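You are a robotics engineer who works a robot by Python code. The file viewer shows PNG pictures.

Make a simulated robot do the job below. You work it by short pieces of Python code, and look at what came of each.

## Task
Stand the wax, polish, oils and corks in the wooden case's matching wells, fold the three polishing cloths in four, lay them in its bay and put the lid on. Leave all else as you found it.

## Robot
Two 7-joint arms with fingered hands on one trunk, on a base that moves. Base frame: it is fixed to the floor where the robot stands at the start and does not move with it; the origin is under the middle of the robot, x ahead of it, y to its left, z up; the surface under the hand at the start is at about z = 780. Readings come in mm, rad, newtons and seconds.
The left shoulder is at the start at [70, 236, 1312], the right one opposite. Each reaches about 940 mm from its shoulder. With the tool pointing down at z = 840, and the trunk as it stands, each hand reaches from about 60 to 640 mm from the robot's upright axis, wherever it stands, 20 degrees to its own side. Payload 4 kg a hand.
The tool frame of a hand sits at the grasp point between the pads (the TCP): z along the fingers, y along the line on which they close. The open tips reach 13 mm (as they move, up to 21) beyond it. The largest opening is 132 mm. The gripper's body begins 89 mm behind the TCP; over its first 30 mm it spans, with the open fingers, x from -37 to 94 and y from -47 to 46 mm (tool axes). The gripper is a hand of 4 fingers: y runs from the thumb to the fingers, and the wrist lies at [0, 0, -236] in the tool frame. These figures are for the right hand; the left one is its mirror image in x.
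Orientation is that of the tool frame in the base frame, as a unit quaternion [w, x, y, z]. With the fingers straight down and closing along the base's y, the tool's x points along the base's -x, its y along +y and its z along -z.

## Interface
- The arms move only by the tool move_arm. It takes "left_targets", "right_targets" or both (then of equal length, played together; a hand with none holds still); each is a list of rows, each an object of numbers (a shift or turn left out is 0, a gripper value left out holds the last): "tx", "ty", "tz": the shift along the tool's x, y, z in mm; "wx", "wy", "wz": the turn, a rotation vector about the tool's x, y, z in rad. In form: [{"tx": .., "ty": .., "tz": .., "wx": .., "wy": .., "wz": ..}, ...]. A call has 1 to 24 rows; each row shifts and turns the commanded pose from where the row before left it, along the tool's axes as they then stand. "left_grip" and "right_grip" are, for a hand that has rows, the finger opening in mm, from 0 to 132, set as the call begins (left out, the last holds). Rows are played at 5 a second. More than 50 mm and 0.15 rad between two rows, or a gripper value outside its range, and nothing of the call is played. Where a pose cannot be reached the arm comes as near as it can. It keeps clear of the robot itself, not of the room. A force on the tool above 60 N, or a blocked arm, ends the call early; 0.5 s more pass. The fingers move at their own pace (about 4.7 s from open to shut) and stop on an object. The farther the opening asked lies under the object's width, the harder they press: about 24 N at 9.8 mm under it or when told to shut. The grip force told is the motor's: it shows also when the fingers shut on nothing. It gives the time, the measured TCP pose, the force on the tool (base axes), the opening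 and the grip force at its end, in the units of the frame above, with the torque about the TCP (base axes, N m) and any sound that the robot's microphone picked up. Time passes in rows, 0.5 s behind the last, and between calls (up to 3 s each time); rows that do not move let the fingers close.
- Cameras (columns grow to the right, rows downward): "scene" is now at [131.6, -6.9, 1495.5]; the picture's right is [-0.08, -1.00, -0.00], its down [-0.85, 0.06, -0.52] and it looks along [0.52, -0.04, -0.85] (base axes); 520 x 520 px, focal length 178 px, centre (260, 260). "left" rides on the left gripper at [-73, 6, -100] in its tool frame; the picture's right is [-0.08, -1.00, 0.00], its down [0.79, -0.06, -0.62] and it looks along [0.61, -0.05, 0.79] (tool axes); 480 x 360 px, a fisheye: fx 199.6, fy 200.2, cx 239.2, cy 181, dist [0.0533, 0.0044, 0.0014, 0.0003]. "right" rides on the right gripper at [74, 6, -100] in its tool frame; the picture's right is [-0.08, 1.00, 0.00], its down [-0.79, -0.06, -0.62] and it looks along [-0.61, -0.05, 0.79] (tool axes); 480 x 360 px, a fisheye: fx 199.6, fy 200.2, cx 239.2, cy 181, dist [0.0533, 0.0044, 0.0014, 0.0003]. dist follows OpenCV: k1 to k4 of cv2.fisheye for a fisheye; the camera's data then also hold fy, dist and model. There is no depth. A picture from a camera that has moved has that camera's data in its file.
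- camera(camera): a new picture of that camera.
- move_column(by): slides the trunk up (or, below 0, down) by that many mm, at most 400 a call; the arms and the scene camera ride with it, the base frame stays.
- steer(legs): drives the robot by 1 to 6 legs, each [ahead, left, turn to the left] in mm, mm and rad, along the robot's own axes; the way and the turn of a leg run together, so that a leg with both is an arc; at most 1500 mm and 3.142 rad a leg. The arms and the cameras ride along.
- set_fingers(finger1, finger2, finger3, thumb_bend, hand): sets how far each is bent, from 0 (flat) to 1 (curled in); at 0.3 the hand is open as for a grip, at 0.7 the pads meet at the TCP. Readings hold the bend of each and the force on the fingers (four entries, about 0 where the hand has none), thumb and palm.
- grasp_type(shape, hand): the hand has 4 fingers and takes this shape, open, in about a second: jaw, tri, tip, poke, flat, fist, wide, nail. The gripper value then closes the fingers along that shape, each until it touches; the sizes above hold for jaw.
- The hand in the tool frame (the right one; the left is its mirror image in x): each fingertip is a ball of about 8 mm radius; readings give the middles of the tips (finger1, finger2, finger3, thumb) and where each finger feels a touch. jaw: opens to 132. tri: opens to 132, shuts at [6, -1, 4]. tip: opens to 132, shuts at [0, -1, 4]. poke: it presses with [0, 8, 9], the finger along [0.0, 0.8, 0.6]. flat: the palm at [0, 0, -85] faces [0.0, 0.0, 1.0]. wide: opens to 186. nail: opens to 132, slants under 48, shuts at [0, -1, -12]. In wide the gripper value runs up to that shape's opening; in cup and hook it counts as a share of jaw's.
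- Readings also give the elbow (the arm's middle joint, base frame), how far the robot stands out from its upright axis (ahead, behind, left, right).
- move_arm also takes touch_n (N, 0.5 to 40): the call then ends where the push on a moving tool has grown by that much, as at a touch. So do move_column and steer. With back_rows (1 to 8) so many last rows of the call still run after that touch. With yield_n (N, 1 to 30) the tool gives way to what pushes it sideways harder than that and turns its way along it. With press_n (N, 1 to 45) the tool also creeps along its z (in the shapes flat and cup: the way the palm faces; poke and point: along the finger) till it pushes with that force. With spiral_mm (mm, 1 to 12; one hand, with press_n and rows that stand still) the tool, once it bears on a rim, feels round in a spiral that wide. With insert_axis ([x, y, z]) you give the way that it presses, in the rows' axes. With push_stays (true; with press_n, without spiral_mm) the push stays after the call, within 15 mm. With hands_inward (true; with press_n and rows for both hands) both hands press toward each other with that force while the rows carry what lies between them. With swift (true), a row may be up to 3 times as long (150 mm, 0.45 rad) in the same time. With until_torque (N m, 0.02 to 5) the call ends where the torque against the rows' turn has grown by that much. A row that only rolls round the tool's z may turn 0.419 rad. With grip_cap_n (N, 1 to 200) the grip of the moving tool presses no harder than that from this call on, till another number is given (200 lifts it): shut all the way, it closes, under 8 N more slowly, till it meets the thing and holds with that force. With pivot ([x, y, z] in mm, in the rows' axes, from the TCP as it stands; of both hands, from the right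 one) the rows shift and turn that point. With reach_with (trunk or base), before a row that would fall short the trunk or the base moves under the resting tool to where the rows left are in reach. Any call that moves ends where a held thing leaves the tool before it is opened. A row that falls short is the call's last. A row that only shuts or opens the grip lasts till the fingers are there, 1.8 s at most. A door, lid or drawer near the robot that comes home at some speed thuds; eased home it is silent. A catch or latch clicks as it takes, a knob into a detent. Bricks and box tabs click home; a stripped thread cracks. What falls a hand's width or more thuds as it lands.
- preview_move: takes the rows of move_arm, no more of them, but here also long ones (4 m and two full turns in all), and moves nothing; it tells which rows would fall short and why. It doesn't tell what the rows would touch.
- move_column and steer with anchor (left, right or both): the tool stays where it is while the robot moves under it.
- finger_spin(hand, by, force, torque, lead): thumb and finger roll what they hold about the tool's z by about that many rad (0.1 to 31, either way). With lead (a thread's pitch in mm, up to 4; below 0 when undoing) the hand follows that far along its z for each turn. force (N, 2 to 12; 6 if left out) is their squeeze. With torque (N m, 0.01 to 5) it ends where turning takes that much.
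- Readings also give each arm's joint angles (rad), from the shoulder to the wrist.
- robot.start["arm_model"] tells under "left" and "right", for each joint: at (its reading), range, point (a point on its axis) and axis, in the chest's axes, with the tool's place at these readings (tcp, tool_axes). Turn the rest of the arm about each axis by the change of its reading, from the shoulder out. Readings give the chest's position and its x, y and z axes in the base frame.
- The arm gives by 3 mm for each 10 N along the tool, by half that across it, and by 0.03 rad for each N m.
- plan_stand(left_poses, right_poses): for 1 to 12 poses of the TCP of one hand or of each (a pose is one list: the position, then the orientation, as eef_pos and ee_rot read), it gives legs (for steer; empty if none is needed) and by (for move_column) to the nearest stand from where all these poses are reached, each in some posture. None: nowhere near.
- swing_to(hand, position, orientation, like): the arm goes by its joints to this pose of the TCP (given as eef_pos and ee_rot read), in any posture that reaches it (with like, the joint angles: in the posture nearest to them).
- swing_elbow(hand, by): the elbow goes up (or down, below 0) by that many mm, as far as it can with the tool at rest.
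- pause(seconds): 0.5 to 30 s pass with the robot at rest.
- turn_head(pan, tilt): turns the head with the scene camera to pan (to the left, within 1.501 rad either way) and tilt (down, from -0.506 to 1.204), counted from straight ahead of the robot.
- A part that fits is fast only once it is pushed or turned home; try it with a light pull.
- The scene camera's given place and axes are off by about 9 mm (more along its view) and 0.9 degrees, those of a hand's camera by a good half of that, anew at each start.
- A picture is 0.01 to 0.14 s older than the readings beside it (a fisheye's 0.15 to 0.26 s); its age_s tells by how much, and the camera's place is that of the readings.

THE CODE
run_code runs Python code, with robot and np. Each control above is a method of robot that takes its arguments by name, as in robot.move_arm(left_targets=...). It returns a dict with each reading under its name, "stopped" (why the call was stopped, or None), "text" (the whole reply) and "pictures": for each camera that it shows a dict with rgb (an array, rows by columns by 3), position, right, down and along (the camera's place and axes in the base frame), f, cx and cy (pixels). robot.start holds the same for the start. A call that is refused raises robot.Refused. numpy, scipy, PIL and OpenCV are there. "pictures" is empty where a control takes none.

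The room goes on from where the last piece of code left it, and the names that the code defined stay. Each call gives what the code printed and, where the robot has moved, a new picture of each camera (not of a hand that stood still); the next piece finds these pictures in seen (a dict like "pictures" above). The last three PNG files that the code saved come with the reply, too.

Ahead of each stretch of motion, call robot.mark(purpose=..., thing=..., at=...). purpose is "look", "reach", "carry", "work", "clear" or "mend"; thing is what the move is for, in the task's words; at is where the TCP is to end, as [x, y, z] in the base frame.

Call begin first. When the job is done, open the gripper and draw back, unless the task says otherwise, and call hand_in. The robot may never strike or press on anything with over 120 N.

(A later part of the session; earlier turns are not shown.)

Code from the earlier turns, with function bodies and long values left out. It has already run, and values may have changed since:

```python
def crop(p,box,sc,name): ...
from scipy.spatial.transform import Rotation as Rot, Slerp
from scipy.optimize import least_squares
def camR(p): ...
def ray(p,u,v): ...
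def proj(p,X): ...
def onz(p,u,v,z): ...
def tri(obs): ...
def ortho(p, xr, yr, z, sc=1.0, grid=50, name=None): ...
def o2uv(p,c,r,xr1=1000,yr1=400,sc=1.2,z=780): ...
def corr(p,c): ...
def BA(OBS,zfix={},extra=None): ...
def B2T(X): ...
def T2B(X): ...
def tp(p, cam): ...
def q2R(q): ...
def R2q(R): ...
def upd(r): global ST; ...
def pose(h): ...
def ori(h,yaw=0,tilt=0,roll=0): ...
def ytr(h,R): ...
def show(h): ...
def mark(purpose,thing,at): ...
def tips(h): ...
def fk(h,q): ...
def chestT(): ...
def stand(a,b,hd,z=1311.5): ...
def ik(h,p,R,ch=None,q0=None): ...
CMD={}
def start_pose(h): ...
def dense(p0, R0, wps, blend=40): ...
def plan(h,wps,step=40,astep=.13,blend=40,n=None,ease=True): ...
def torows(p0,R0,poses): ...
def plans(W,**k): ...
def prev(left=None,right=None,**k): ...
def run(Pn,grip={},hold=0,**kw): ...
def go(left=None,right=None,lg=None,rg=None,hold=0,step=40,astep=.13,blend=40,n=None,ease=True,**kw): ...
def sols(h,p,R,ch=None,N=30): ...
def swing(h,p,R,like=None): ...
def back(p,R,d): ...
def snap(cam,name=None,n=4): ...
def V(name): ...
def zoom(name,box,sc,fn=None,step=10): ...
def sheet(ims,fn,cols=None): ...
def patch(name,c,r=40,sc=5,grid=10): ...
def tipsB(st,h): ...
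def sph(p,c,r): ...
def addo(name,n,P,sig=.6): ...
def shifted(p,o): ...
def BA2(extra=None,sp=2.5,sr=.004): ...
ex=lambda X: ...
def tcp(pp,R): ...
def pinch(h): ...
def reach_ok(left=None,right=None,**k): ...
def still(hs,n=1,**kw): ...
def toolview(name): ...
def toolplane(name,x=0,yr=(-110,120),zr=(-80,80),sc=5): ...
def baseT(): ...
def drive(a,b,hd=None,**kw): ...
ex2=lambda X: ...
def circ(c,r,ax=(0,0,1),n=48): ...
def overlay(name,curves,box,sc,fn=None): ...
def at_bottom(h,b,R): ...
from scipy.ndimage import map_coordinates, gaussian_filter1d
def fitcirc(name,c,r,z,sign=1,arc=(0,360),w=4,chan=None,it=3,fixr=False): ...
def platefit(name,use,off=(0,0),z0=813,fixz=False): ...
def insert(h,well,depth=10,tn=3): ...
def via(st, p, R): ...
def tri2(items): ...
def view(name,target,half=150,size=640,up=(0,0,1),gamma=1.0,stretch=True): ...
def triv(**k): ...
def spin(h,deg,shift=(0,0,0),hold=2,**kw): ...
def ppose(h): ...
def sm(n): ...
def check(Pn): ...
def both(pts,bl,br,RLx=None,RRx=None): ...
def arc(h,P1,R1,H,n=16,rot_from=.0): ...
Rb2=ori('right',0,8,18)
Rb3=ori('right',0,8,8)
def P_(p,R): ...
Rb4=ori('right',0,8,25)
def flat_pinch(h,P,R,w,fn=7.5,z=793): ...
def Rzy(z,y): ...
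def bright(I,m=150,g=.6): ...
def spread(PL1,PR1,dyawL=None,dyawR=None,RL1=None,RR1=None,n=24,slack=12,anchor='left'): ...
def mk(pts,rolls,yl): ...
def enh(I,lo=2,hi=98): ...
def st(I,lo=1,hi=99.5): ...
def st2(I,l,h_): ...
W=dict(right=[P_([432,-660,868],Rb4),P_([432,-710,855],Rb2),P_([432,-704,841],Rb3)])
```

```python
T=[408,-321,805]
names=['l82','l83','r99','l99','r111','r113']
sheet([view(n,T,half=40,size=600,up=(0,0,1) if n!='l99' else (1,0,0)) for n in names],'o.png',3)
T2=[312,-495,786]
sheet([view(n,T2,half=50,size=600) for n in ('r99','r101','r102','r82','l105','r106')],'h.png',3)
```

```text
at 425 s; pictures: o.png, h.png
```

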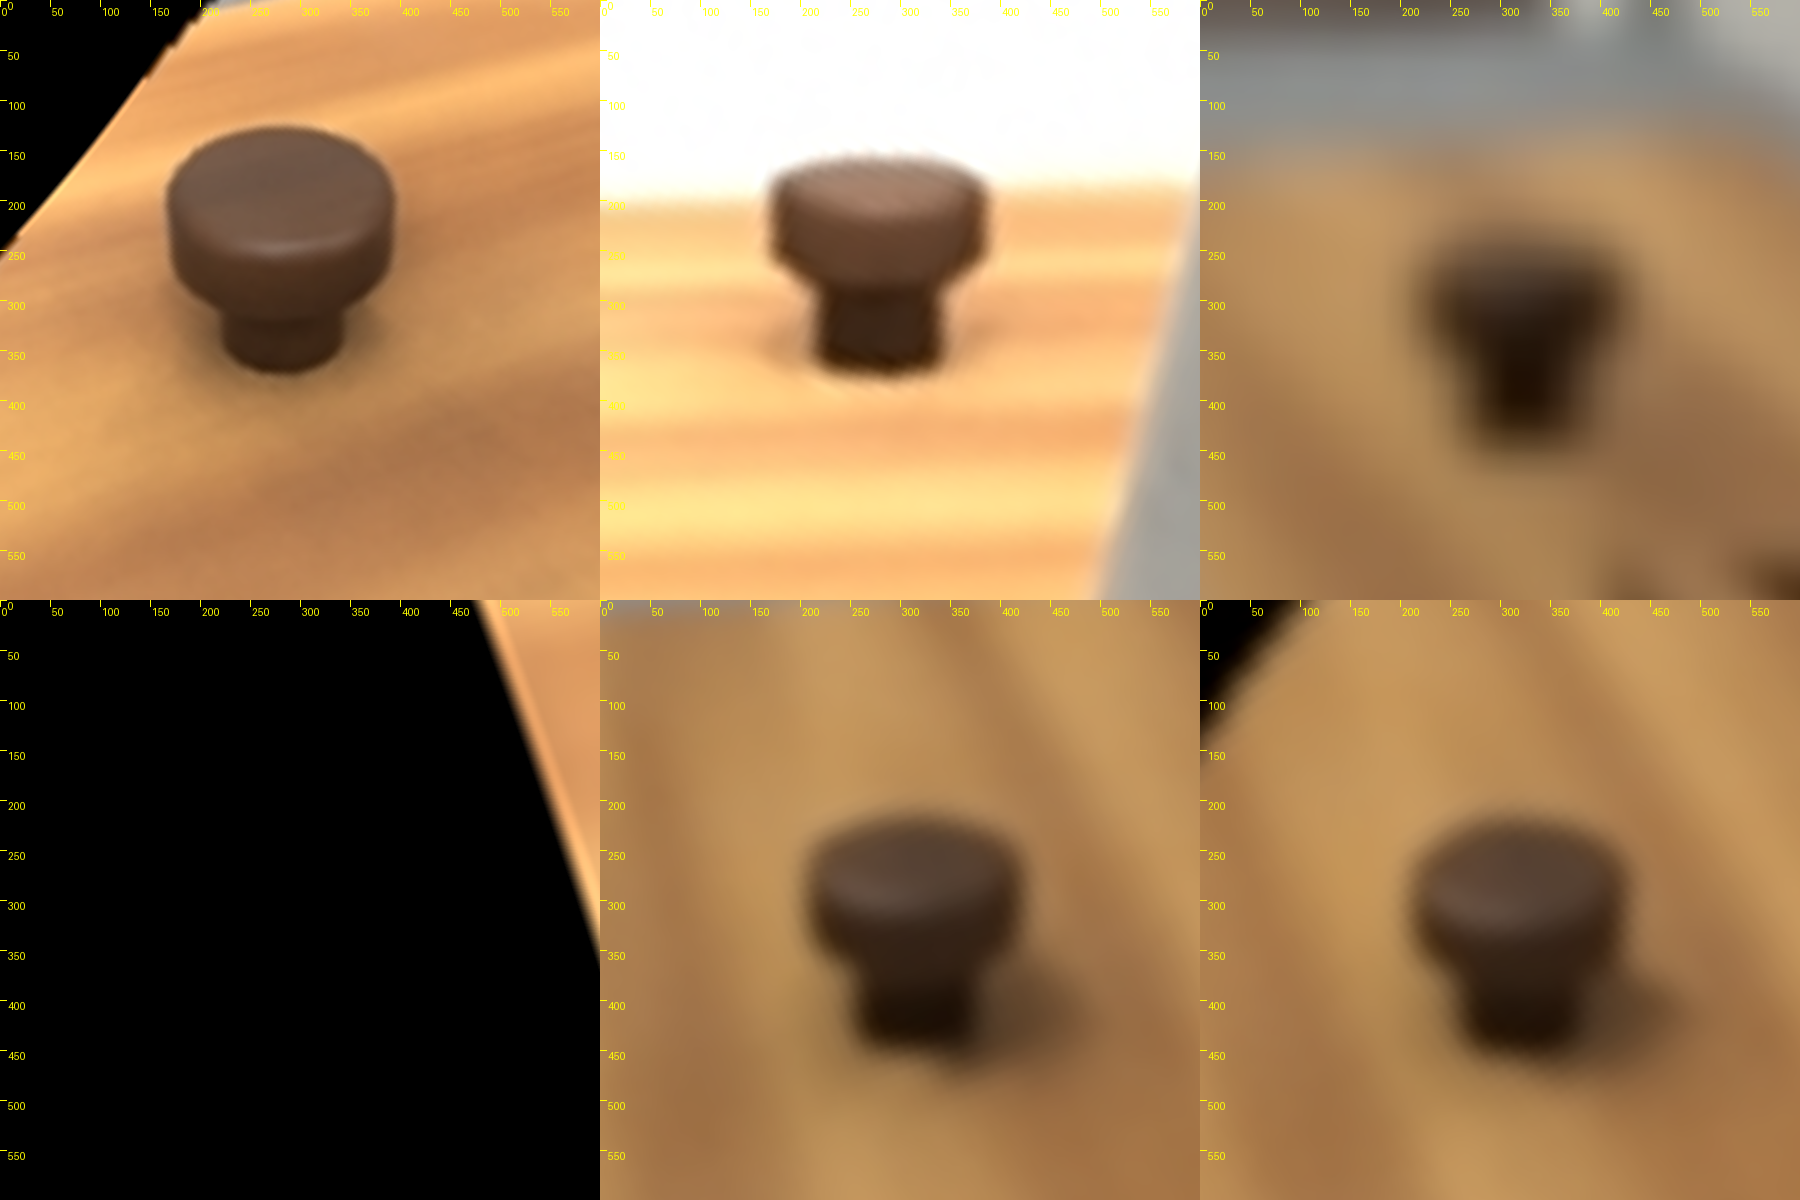

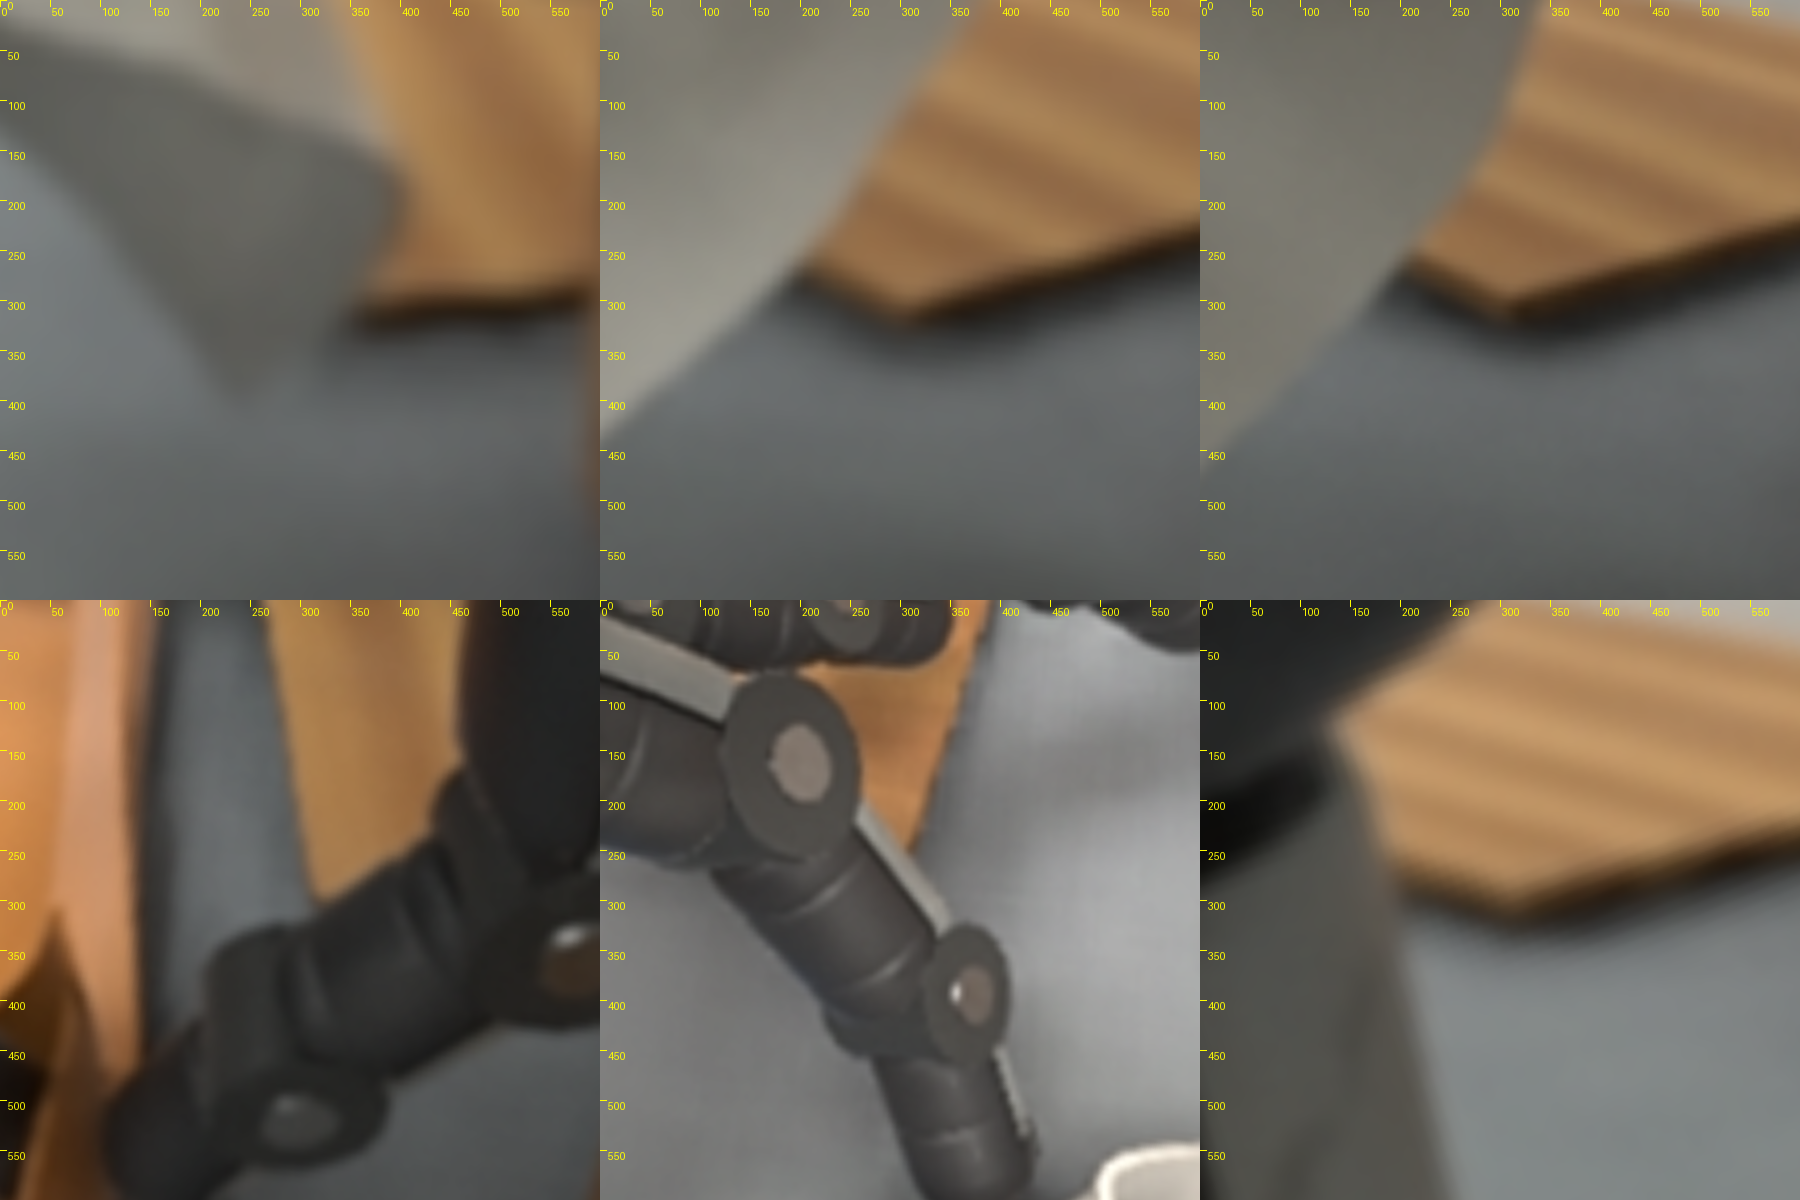

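```python
for n in names: view(n,T,half=40,size=600,up=(0,0,1) if n!='l99' else (1,0,0))
print('top L',triv(l82=(281,190),l83=(280,187)))
print('top all',triv(l82=(281,190),l83=(280,187),r111=(315,265),r113=(318,275)))
print('base L',triv(l82=(283,340),l83=(279,357)))
for tilt in (0,12):
    R=ori('left',0,tilt,0)
    W=dict(left=[P_([408,-321,870],R),P_([408,-321,808],R),P_([415,-330,900],R),P_([433,-727,900],R),P_([433,-727,864],R)])
    print(tilt,reach_ok(**W))
ims=[ortho(V(n),(290,550),(-930,-120),z,sc=2.2,grid=50) for n,z in (('l94',790),('l104',848.6),('l101',848.6))]
sheet(ims,'o.png',1)
```

```text
top L (array([ 411.862, -319.554,  820.071]), [array([-4.6,  4.1]), array([ 4.9, -3.3])])
top all (array([ 411.782, -322.025,  814.799]), [array([13.2, 33.3]), array([23.3, 34.5]), array([ 14.7, -30.7]), array([ 11.7, -39.1])])
base L (array([ 409.937, -318.883,  796.8  ]), [array([-2.9,  2.2]), array([ 3.3, -1.8])])
PREVIEW: left hand would fall short: row 18, 19, 20, 21, 22, 23 (row 18: joint 3 at its end (1 is at the shoulder); short by 19.0 mm and 0.0 rad; no clear posture reaches the last pose from here; it does with the base 200.0 mm ahead and 0.0 to the left; with reach_with the robot looks for a place from which the rows are in reach)
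left fingertips at the last pose, as now bent (base frame): [[985.0, -444.0, 877.0], [981.0, -361.0, 860.0], [1029.0, -429.0, 877.0], [966.0, -316.0, 862.0]]
0 False
PREVIEW: left hand would fall short: row 19, 20, 21, 22, 23 (row 19: the arm would meet the other arm; short by 10.0 mm and 0.0 rad; the last pose is in reach with the trunk moved by -350.0 mm; with reach_with the robot looks for a place from which the rows are in reach)
left fingertips at the last pose, as now bent (base frame): [[983.0, -445.0, 872.0], [982.0, -360.0, 860.0], [1025.0, -430.0, 882.0], [966.0, -316.0, 862.0]]
12 False
at 425 s; pictures: scene, o.png
```

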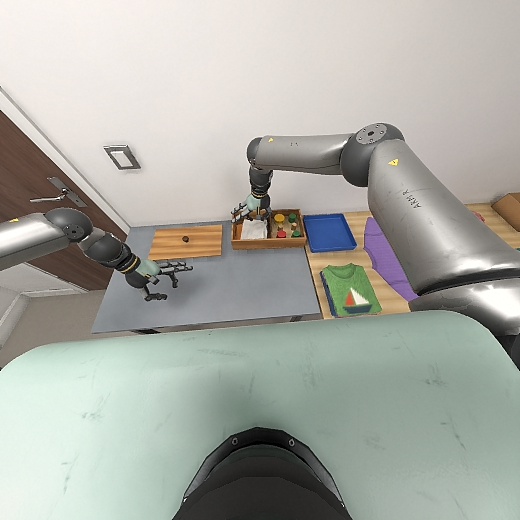

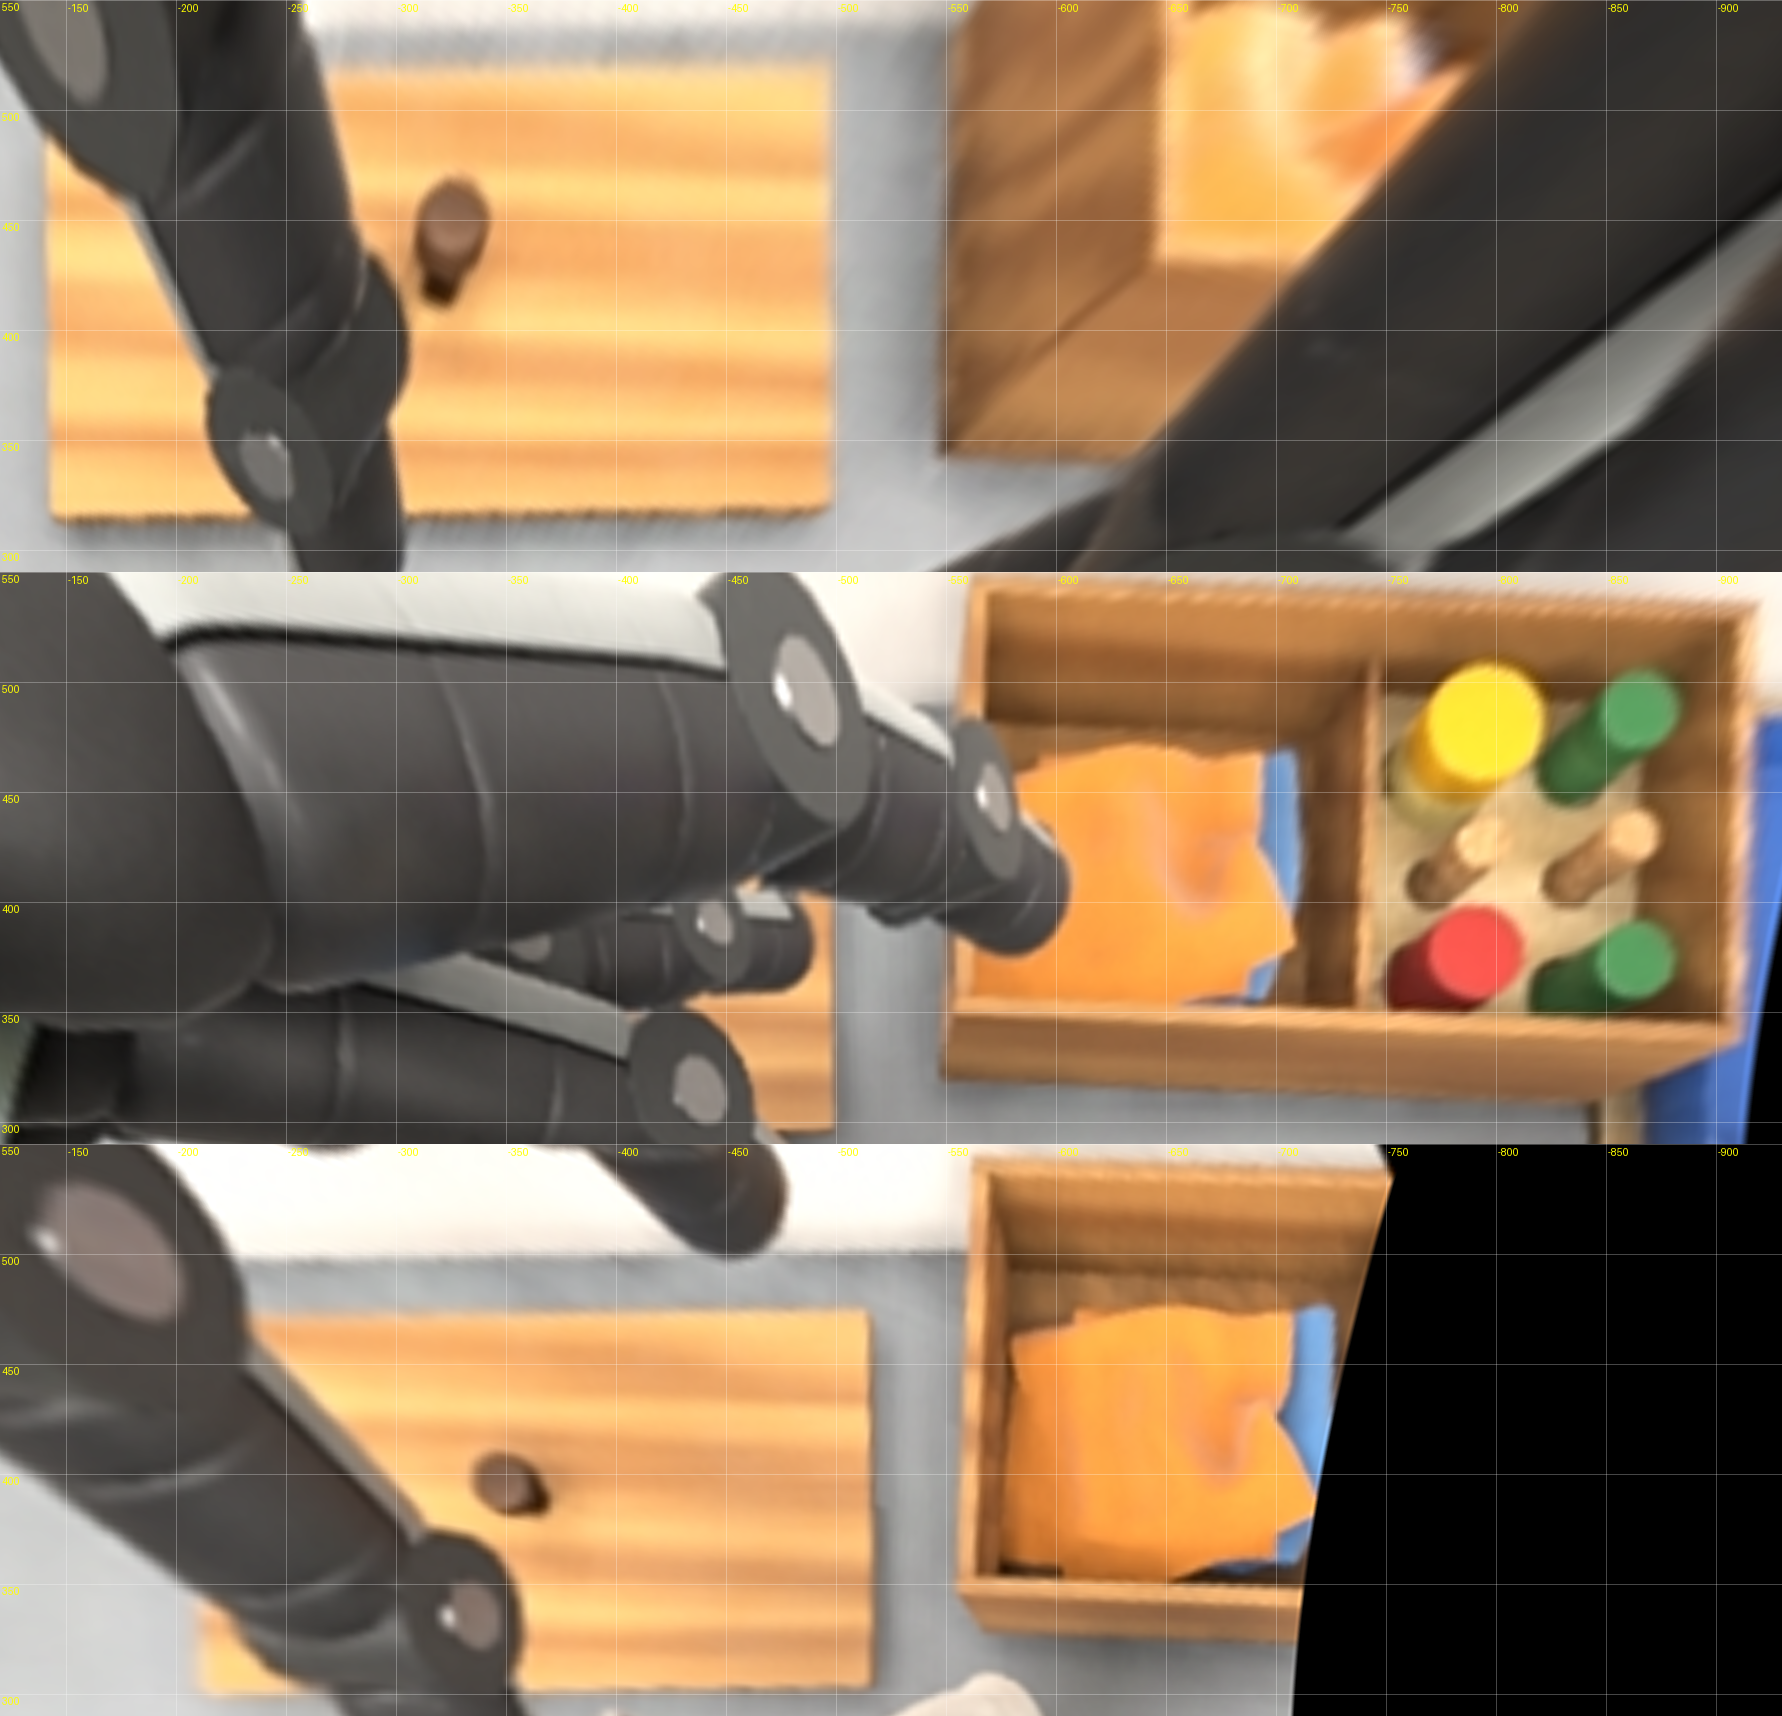

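```python
Rl=ori('left',0,15,0); Rw=ori('right',18,38,0)
W=dict(left=[P_([260,-330,925],ori('left',22,2,0)),P_([385,-320,885],Rl),P_([404,-320,852],Rl)],
       right=[P_([330,-740,950],ori('right',5,16,2)),P_([230,-850,935],ori('right',14,32,0)),P_([195,-880,915],Rw)])
if reach_ok(**W):
    mark('reach','lid',[411,-320,815])
    go(**W,lg=44,hold=2)
    snap('left','l114',6); snap('right','r114',6); snap('scene','s114',6)
    print(reach_ok(left=[P_([411,-320,813],Rl),P_([415,-330,905],Rl),P_([436,-730,905],Rl),P_([436,-730,866],Rl)]))
    sheet([ortho(V('l114'),(290,550),(-560,-120),795,sc=2.6,grid=50),view('l114',[410,-320,808],half=45,size=676)],'o.png',2)
    view('r114',[433,-727,835],half=220,size=900).save('h.png')
```

```text
left pos [ 401.7 -322.   853.3] ytr [ 0.  14.9  0.1] F [-0.3  0.1 -0.6] w 44.4 gf 0.1 elbow [  80. -230. 1282.] q [ 1.51  0.65 -2.03  1.17 -0.88 -0.    0.58] stop None
   err [-1.1 -1.  -3. ] 0.003
right pos [ 190.5 -881.1  919.3] ytr [17.8 37.9 -0.3] F [ 0.2 -0.1 -0.5] w 29.8 gf 0.1 elbow [  -66. -1206.  1289.] q [ 1.52  1.22 -2.15  2.34 -0.4  -0.77  0.3 ] stop None
   err [-1.6 -1.2  0.8] 0.008
   left joints allow a turn about the tool's z of: [3.84, -2.793] | right joints allow a turn about the tool's z of: [2.618, -3.316]
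True
at 428 s; pictures: scene, right, left, h.png
```

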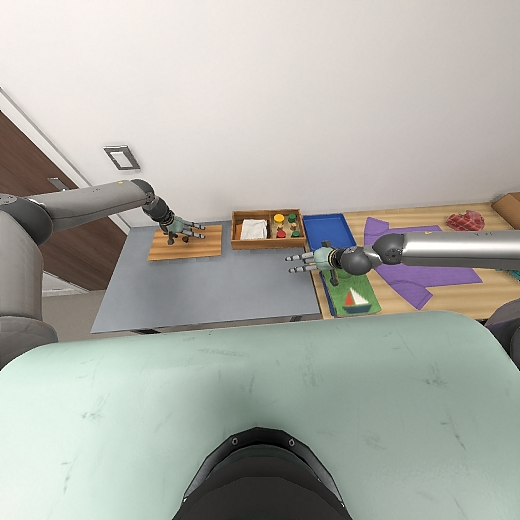

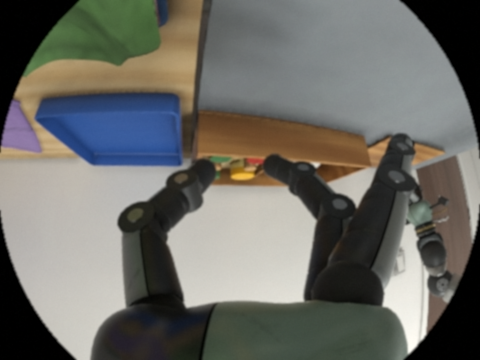

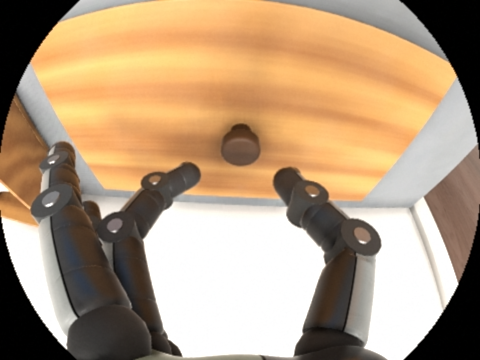

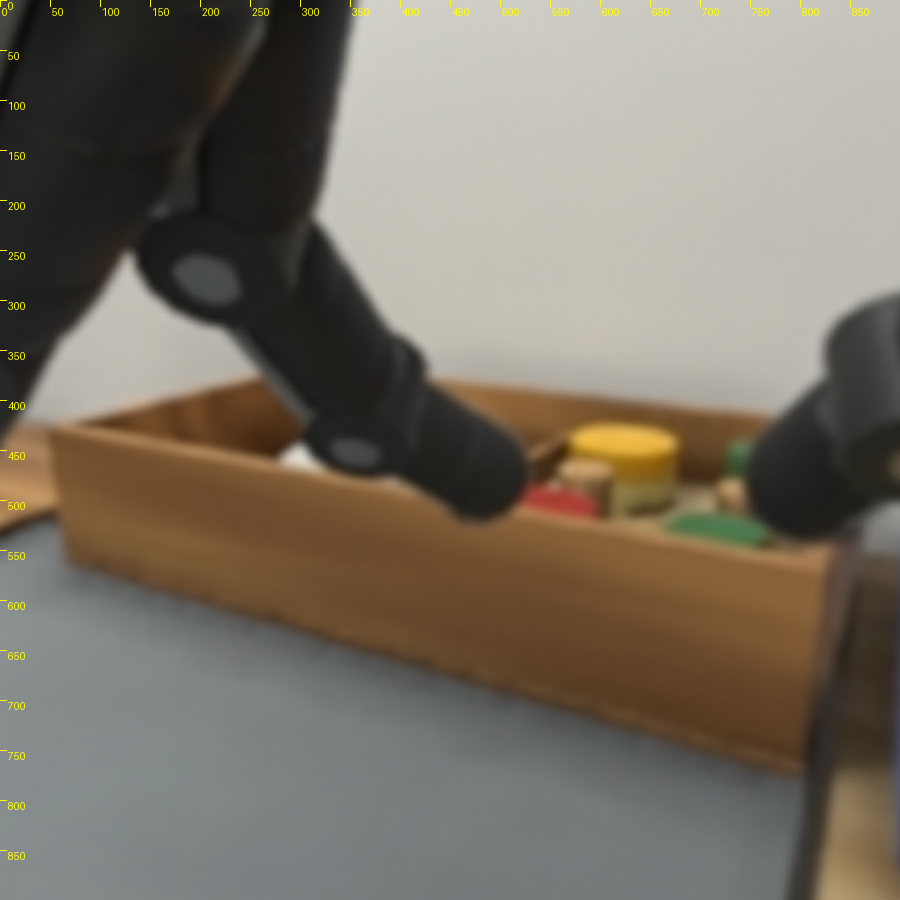

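```python
ortho(V('l114'),(290,550),(-560,-120),795,sc=3,grid=50).save('a.png')
sheet([view('l114',[410,-320,808],half=45,size=700),view('l82',[410,-320,808],half=45,size=700)],'b.png',2)
```

```text
at 428 s; pictures: a.png, b.png
```

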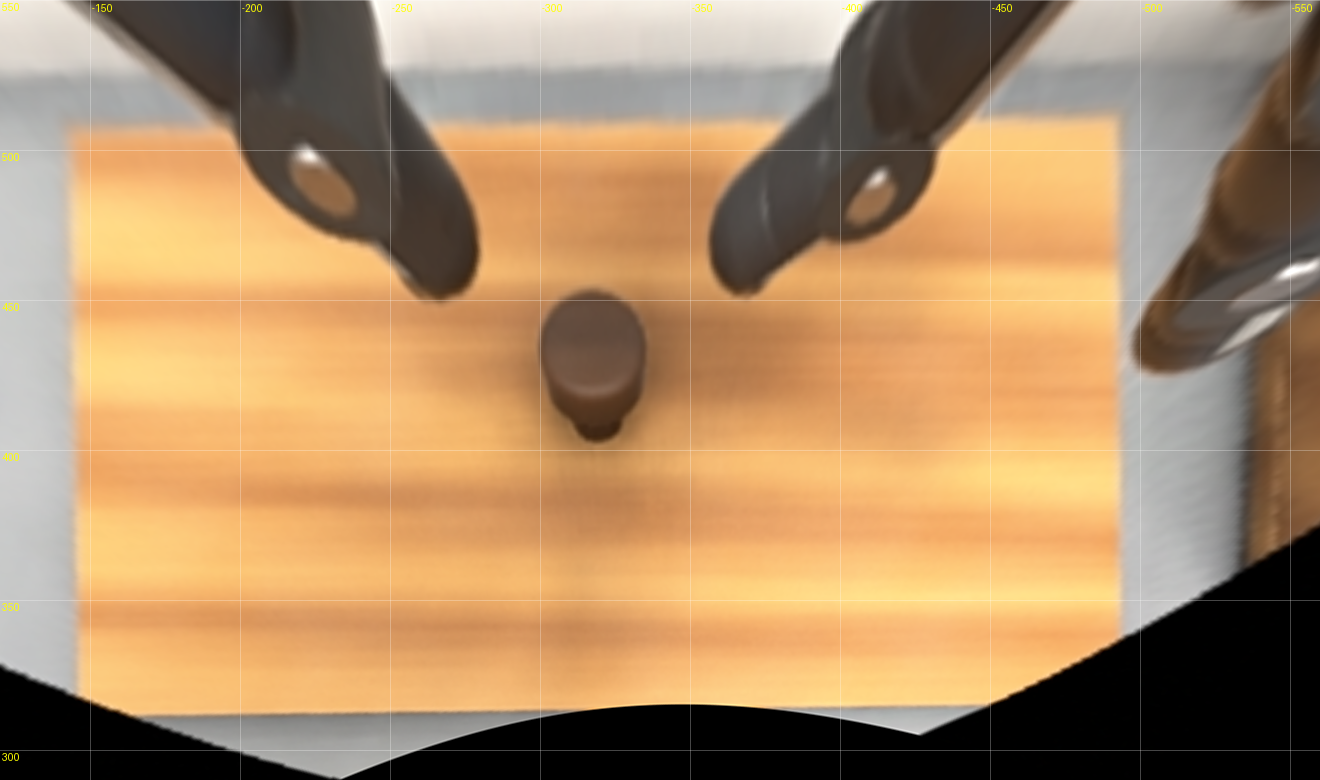

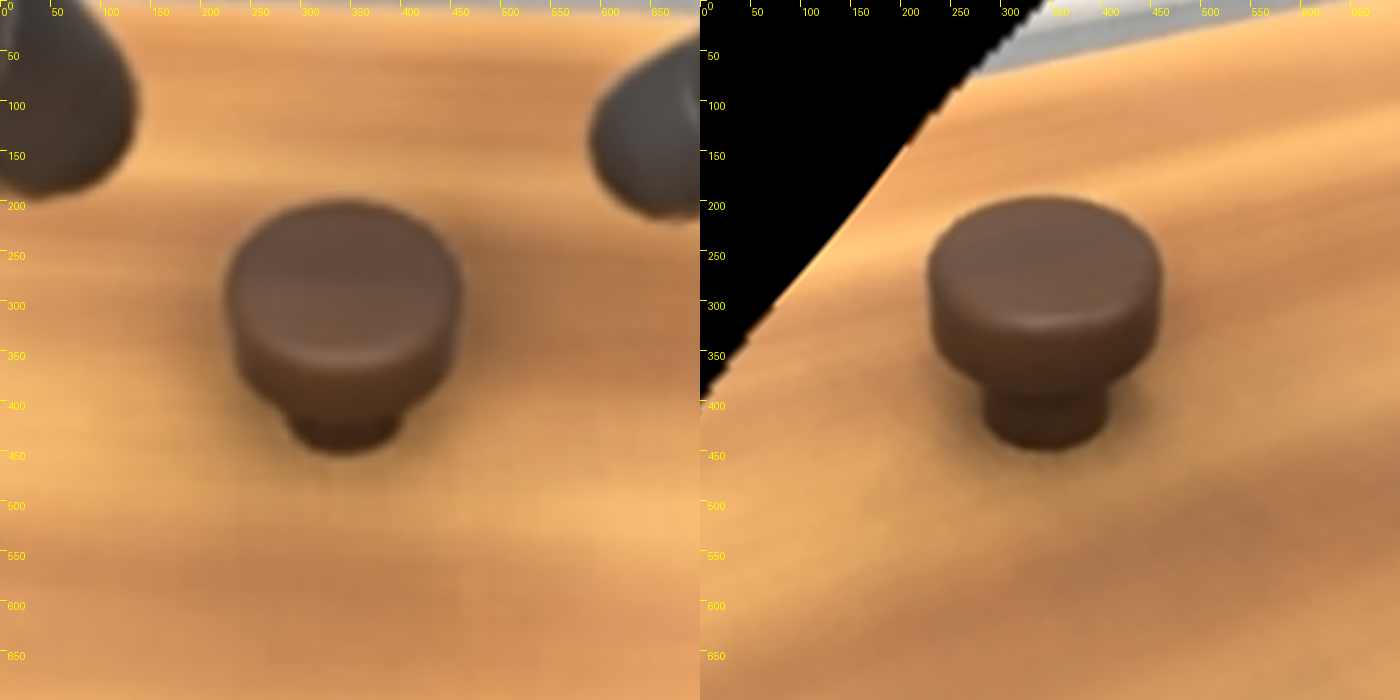

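```python
CMD.clear()
go(left=[P_([410,-319.2,830],Rl),P_([411.3,-319.2,813],Rl)],step=16,hold=1)
print(ppose('left')[0],tips('left')[[1,3]])
snap('left','l115',3)
view('l115',[411,-319,810],half=50,size=700).save('a.png')
```

```text
left pos [ 410.1 -319.6  817.2] ytr [ 0.2 14.9  0.1] F [-0.3 -0.1 -0.5] w 44.4 gf 0.0 elbow [  88. -248. 1257.] q [ 1.43  0.59 -2.03  1.04 -0.82  0.02  0.54] stop None
   err [-0.1  0.6 -0.1] 0.004
   left joints allow a turn about the tool's z of: [3.84, -6.283]
[ 411.3 -319.2  813. ] [[ 411.073 -349.223  812.624]
 [ 410.7   -287.927  814.456]]
at 429 s; pictures: scene, left, a.png
```

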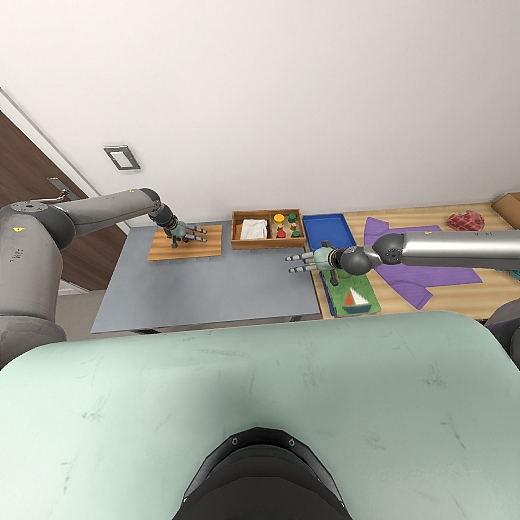

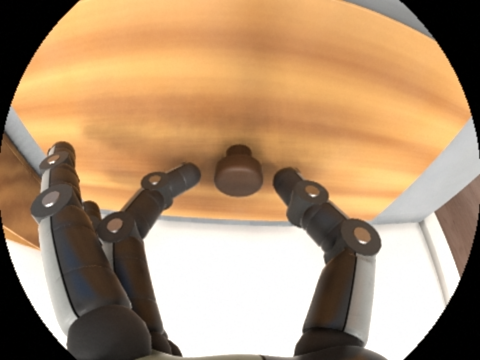

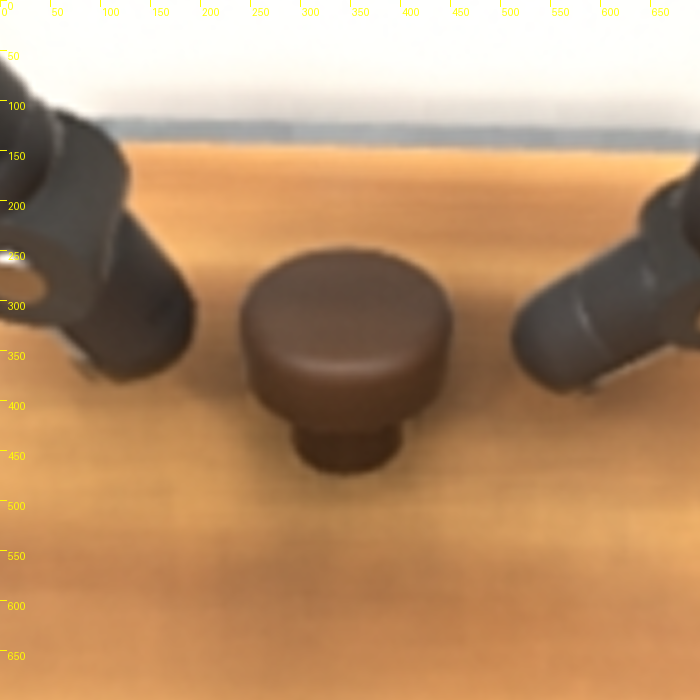

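```python
r=run({'left':[P_([411.3,-319.2,811.8],Rl)]*5},grip={'left':0},grip_cap_n=28); print(r['left_fingertips'],r['left_finger forces'])
snap('left','l116',3)
mark('carry','lid',[436,-730,870])
r=go(left=[P_([411.3,-319.2,822],Rl),P_([412,-322,860],Rl),P_([414,-345,905],Rl)],step=20,hold=2); print(r['left_fingertips'],r['left_mean force'],r['left_wrist_torque'])
snap('left','l117',5); snap('right','r117',5); snap('scene','s117',4)
sheet([ortho(V('l116'),(290,550),(-560,-120),795,sc=2,grid=50),ortho(V('l117'),(290,550),(-586,-146),888.2,sc=2,grid=50)],'a.png',2)
```

```text
left pos [ 410.7 -320.   815.6] ytr [ 0.2 14.9 -0. ] F [-0.3 -0.1 -0.7] w 26.3 gf 23.6 elbow [  88. -249. 1256.] q [ 1.43  0.58 -2.03  1.03 -0.82  0.03  0.54] stop None
   err [ 0.6  0.2 -0.5] 0.004
   left joints allow a turn about the tool's z of: [3.84, -6.283]
[[-22.4, 84.9, 0.3], [0.3, 19.2, 4.1], [22.3, 86.1, -0.3], [0.3, -21.6, 3.5]] [0.1, 20.7, 0.0, 0.0, 20.7, 0.0]
left pos [ 413.6 -345.3  910.2] ytr [ 0.2 14.9 -0. ] F [-0.1  0.3 -4.6] w 26.2 gf 24.1 elbow [  85. -236. 1312.] q [ 1.61  0.63 -2.    1.22 -0.99  0.01  0.63] stop None
   err [0.8 0.7 0.9] 0.004
   left joints allow a turn about the tool's z of: [3.84, -2.618]
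[[-23.2, 76.7, 4.0], [0.3, 19.2, 4.1], [23.1, 78.5, 4.1], [0.3, -21.6, 3.5]] [-0.2, 0.11, -4.49] [-0.05, -0.07, -0.03]
at 433 s; pictures: scene, left, a.png
```

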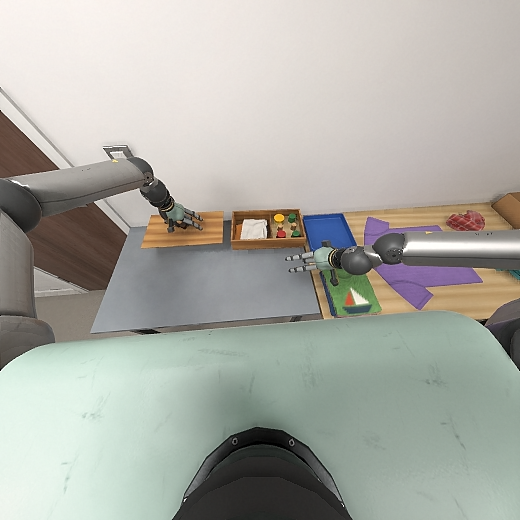

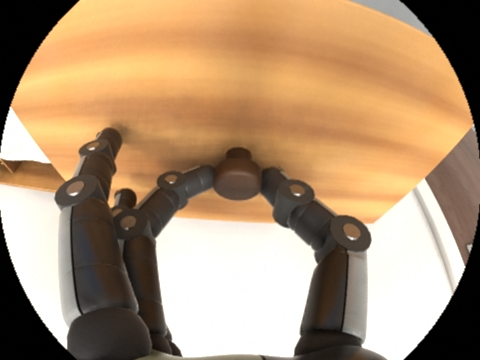

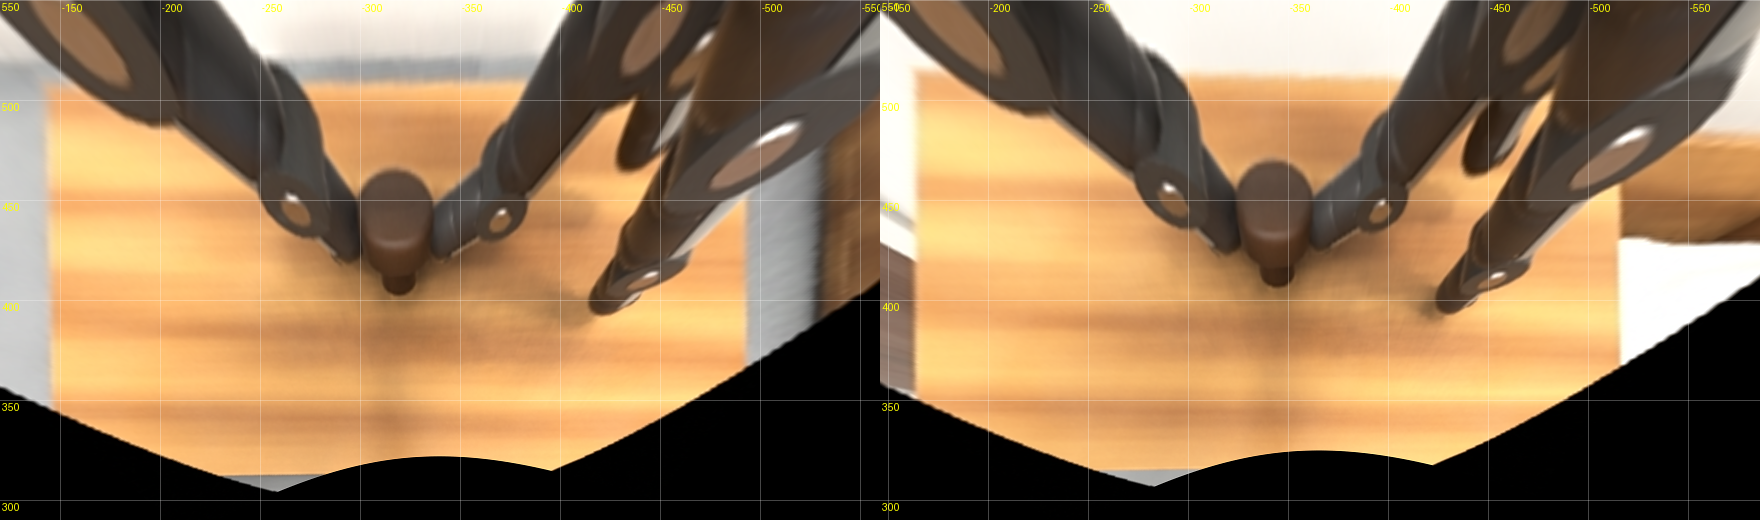

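```python
sheet([ortho(V('r113'),(320,555),(-925,-535),848.6,sc=2.4,grid=50),ortho(V('r94'),(320,555),(-925,-535),848.6,sc=2.4,grid=50),ortho(V('l104'),(320,555),(-925,-535),855,sc=2.4,grid=50),ortho(V('s117'),(320,555),(-925,-535),848.6,sc=2.4,grid=50)],'a.png',2)
for n in ('r113','r94','l104','s117','r117','l117'): print(n,V(n)['position'].round(1))
```

```text
r113 [ 306.7 -681.4 1027.1]
r94 [ 312.5 -886.3 1031.7]
l104 [ 176.  -512.3 1189.5]
s117 [-162.5 -657.4 1509.8]
r117 [  72.2 -913.4  955.2]
l117 [ 319.7 -350.   981.9]
at 433 s; pictures: a.png
```

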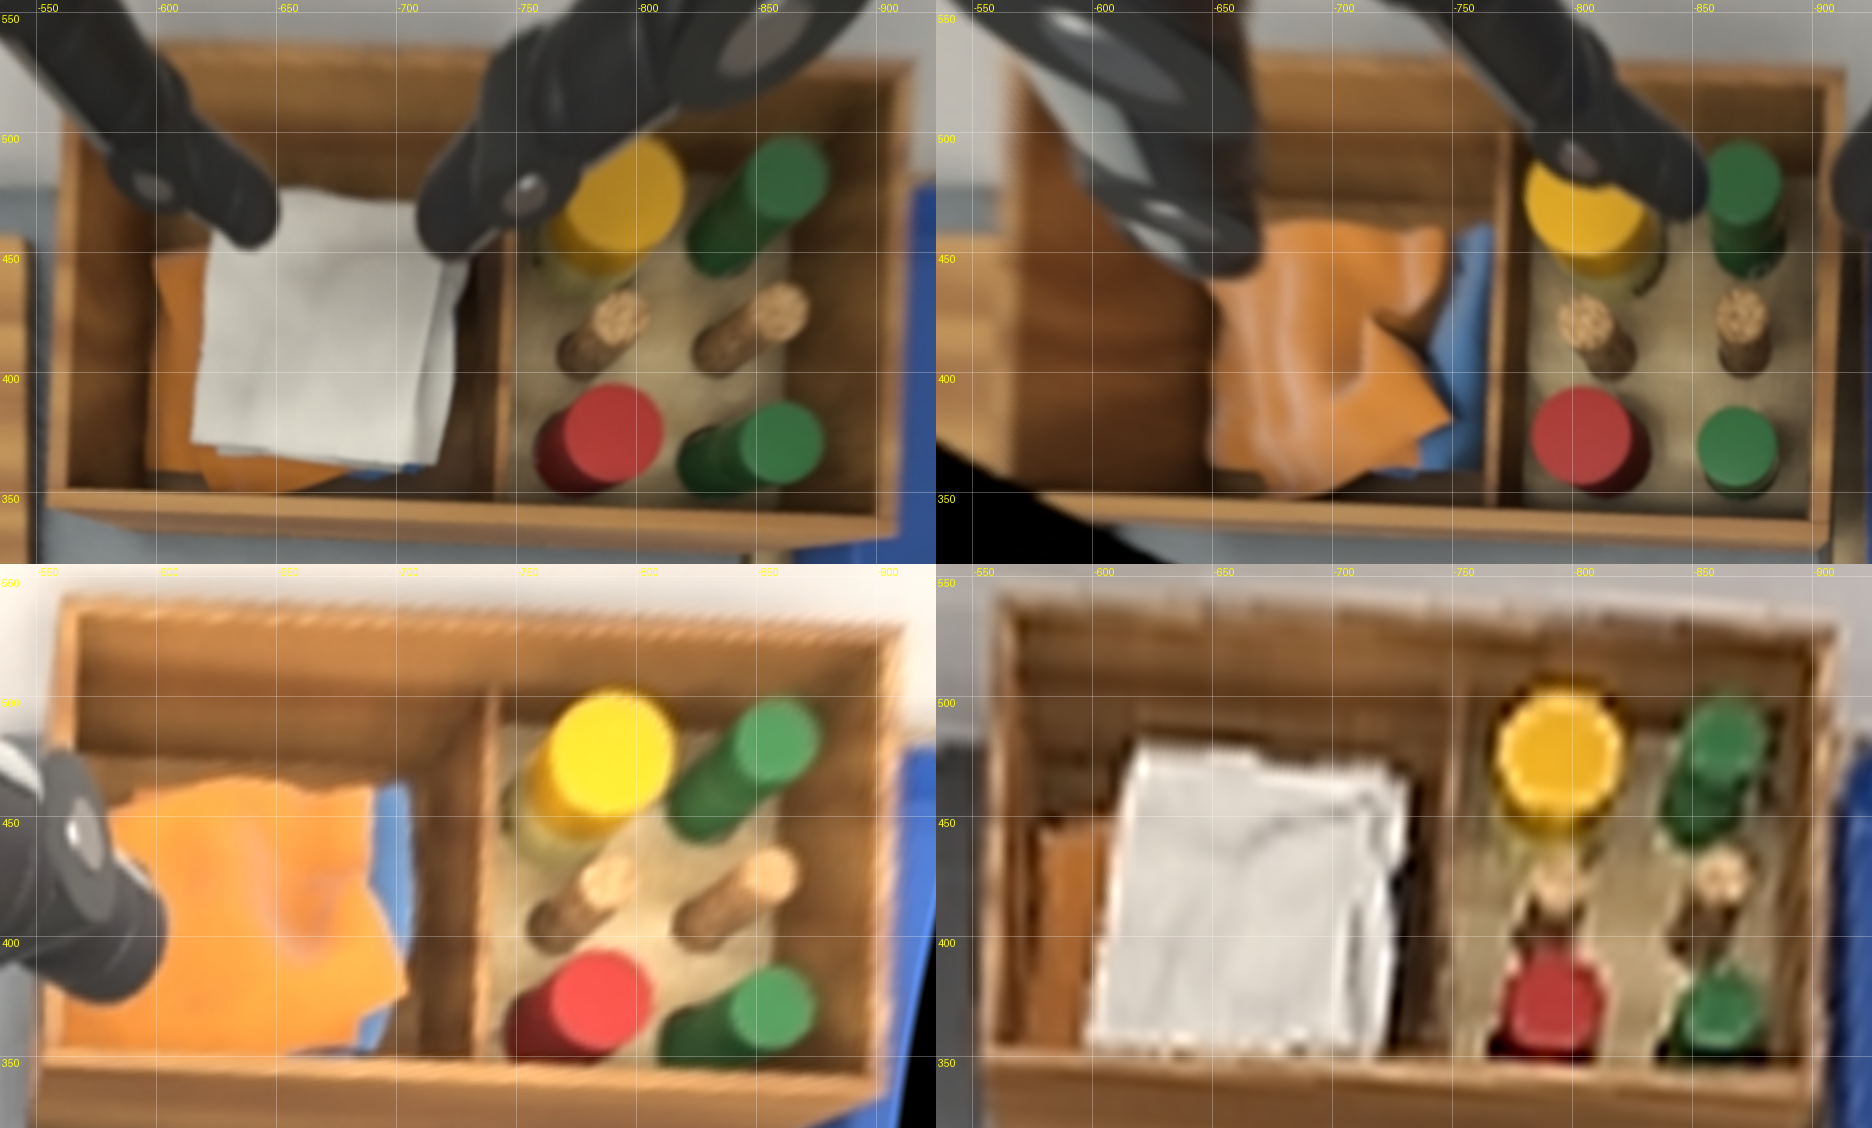

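```python
def edgepts(q,A,B,nrm,n=14,w=6,chan=(1,0,-1),sign=-1):
    g=q['rgb'].astype(float)@np.array(chan,float); out=[]
    for t in np.linspace(0,1,n):
        P=A+(B-A)*t; rr=np.linspace(-w,w,61); uv=proj(q,P+rr[:,None]*nrm)
        if uv.min()<2 or uv[:,0].max()>g.shape[1]-3 or uv[:,1].max()>g.shape[0]-3: continue
        I=map_coordinates(g,[uv[:,1],uv[:,0]],order=3); G=gaussian_filter1d(I,2.5,order=1)*sign; j=G.argmax()
        if 2<j<58 and abs(I[5]-I[-6])>25: out.append(uv[j])
    return out
def lidfit(name,c0,segs,x0=None,size=(196,348),free=(0,1,2,3,4,5),show_=None):
    q=V(name); x=np.array(x0 if x0 is not None else [*c0,0,0,.5],float); ha,hb=size[0]/2,size[1]/2
    def W(x,p): return x[:3]+Rot.from_euler('xyz',x[3:],degrees=True).apply(p)
    for it in range(3):
        obs=[]
        for kind,lo,hi in segs:
            A,B,n={'L':([lo,hb,0],[hi,hb,0],[0,1,0]),'R':([lo,-hb,0],[hi,-hb,0],[0,-1,0]),'F':([ha,lo,0],[ha,hi,0],[1,0,0]),'N':([-ha,lo,0],[-ha,hi,0],[-1,0,0])}[kind]
            for uv in edgepts(q,W(x,A),W(x,B),Rot.from_euler('xyz',x[3:],degrees=True).apply(n),w=7 if it==0 else 5): obs.append((np.array(A,float),np.array(B,float),ray(q,*uv)))
        def f(y):
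            z=x.copy(); z[list(free)]=y; o=q['position']; e=[]
            for A,B,d in obs:
                nn=np.cross(W(z,A)-o,W(z,B)-o); e.append(200*(nn@d)/np.linalg.norm(nn)/np.linalg.norm(d))
            return np.array(e)
        s=least_squares(f,x[list(free)],loss='soft_l1',f_scale=.3); x[list(free)]=s.x
    return x.round(2),len(obs),np.sqrt(np.mean(s.fun**2)).round(2)
segs=[('L',-50,92),('R',-35,30),('F',150,170),('F',-45,25),('N',45,85)]
print(lidfit('l114',(411.5,-319,795),[('L',-80,92),('R',-65,5),('R',55,90),('F',125,170),('F',-60,55),('F',-170,-135),('N',25,140),('N',-120,-75)]))
x116=lidfit('l116',(411.5,-319,795),segs); print(x116)
x117=lidfit('l117',(414,-343,889),segs); print(x117)
print(pose('left')[0])
```

```text
(array([ 411.4 , -318.95,  794.85,   -0.01,    0.03,    0.68]), 104, np.float64(0.2))
(array([ 411.32, -318.03,  794.89,   -0.14,    0.1 ,    0.6 ]), 65, np.float64(0.29))
(array([ 413.82, -342.66,  889.22,    0.55,    0.41,    0.46]), 66, np.float64(0.36))
[ 413.614 -345.285  910.2  ]
at 433 s; pictures: none, as the robot has not moved
```

```python
xl=x117[0]; ph,Rh=start_pose('left'); pm,Rm_=pose('left')
RL_=Rot.from_euler('xyz',xl[3:],degrees=True)
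def lidpose(c,yaw,rx=0,ry=0):
    D=Rot.from_euler('xyz',[rx,ry,yaw],degrees=True)*RL_.inv()
    return (np.array(c,float)+D.apply(pm-xl[:3])+(ph-pm)*0, D*Rm_)
W=dict(left=[lidpose([420,-450,892],0),lidpose([430,-680,890],-1.8),lidpose([437,-731,884],-2),lidpose([438,-731,872],-2)])
if reach_ok(**W):
    r=go(**W,step=30,hold=3,blend=12); print(r['left_mean force'],r['left_wrist_torque'])
    snap('left','l118',5); snap('right','r118',8); snap('scene','s118',8)
    sheet([view('r118',[345,-554,850],half=45,size=700),view('r118',[333,-907,850],half=45,size=700)],'a.png',2)
    ortho(V('s118'),(300,560),(-935,-525),868,sc=3,grid=50).save('b.png')
```

```text
left pos [ 439.5 -734.1  893.6] ytr [-2.1 15.6 -0.4] F [-0.1  0.3 -4.7] w 26.2 gf 24.5 elbow [  98. -562. 1241.] q [ 1.27 -0.37 -0.74  0.12 -0.8  -0.92 -0.2 ] stop None
   err [ 1.9 -0.7  0.6] 0.006
   left joints allow a turn about the tool's z of: [2.618, -3.316]
[-0.02, 0.1, -4.8] [-0.06, -0.09, -0.02]
at 439 s; pictures: scene, left, a.png, b.png
```

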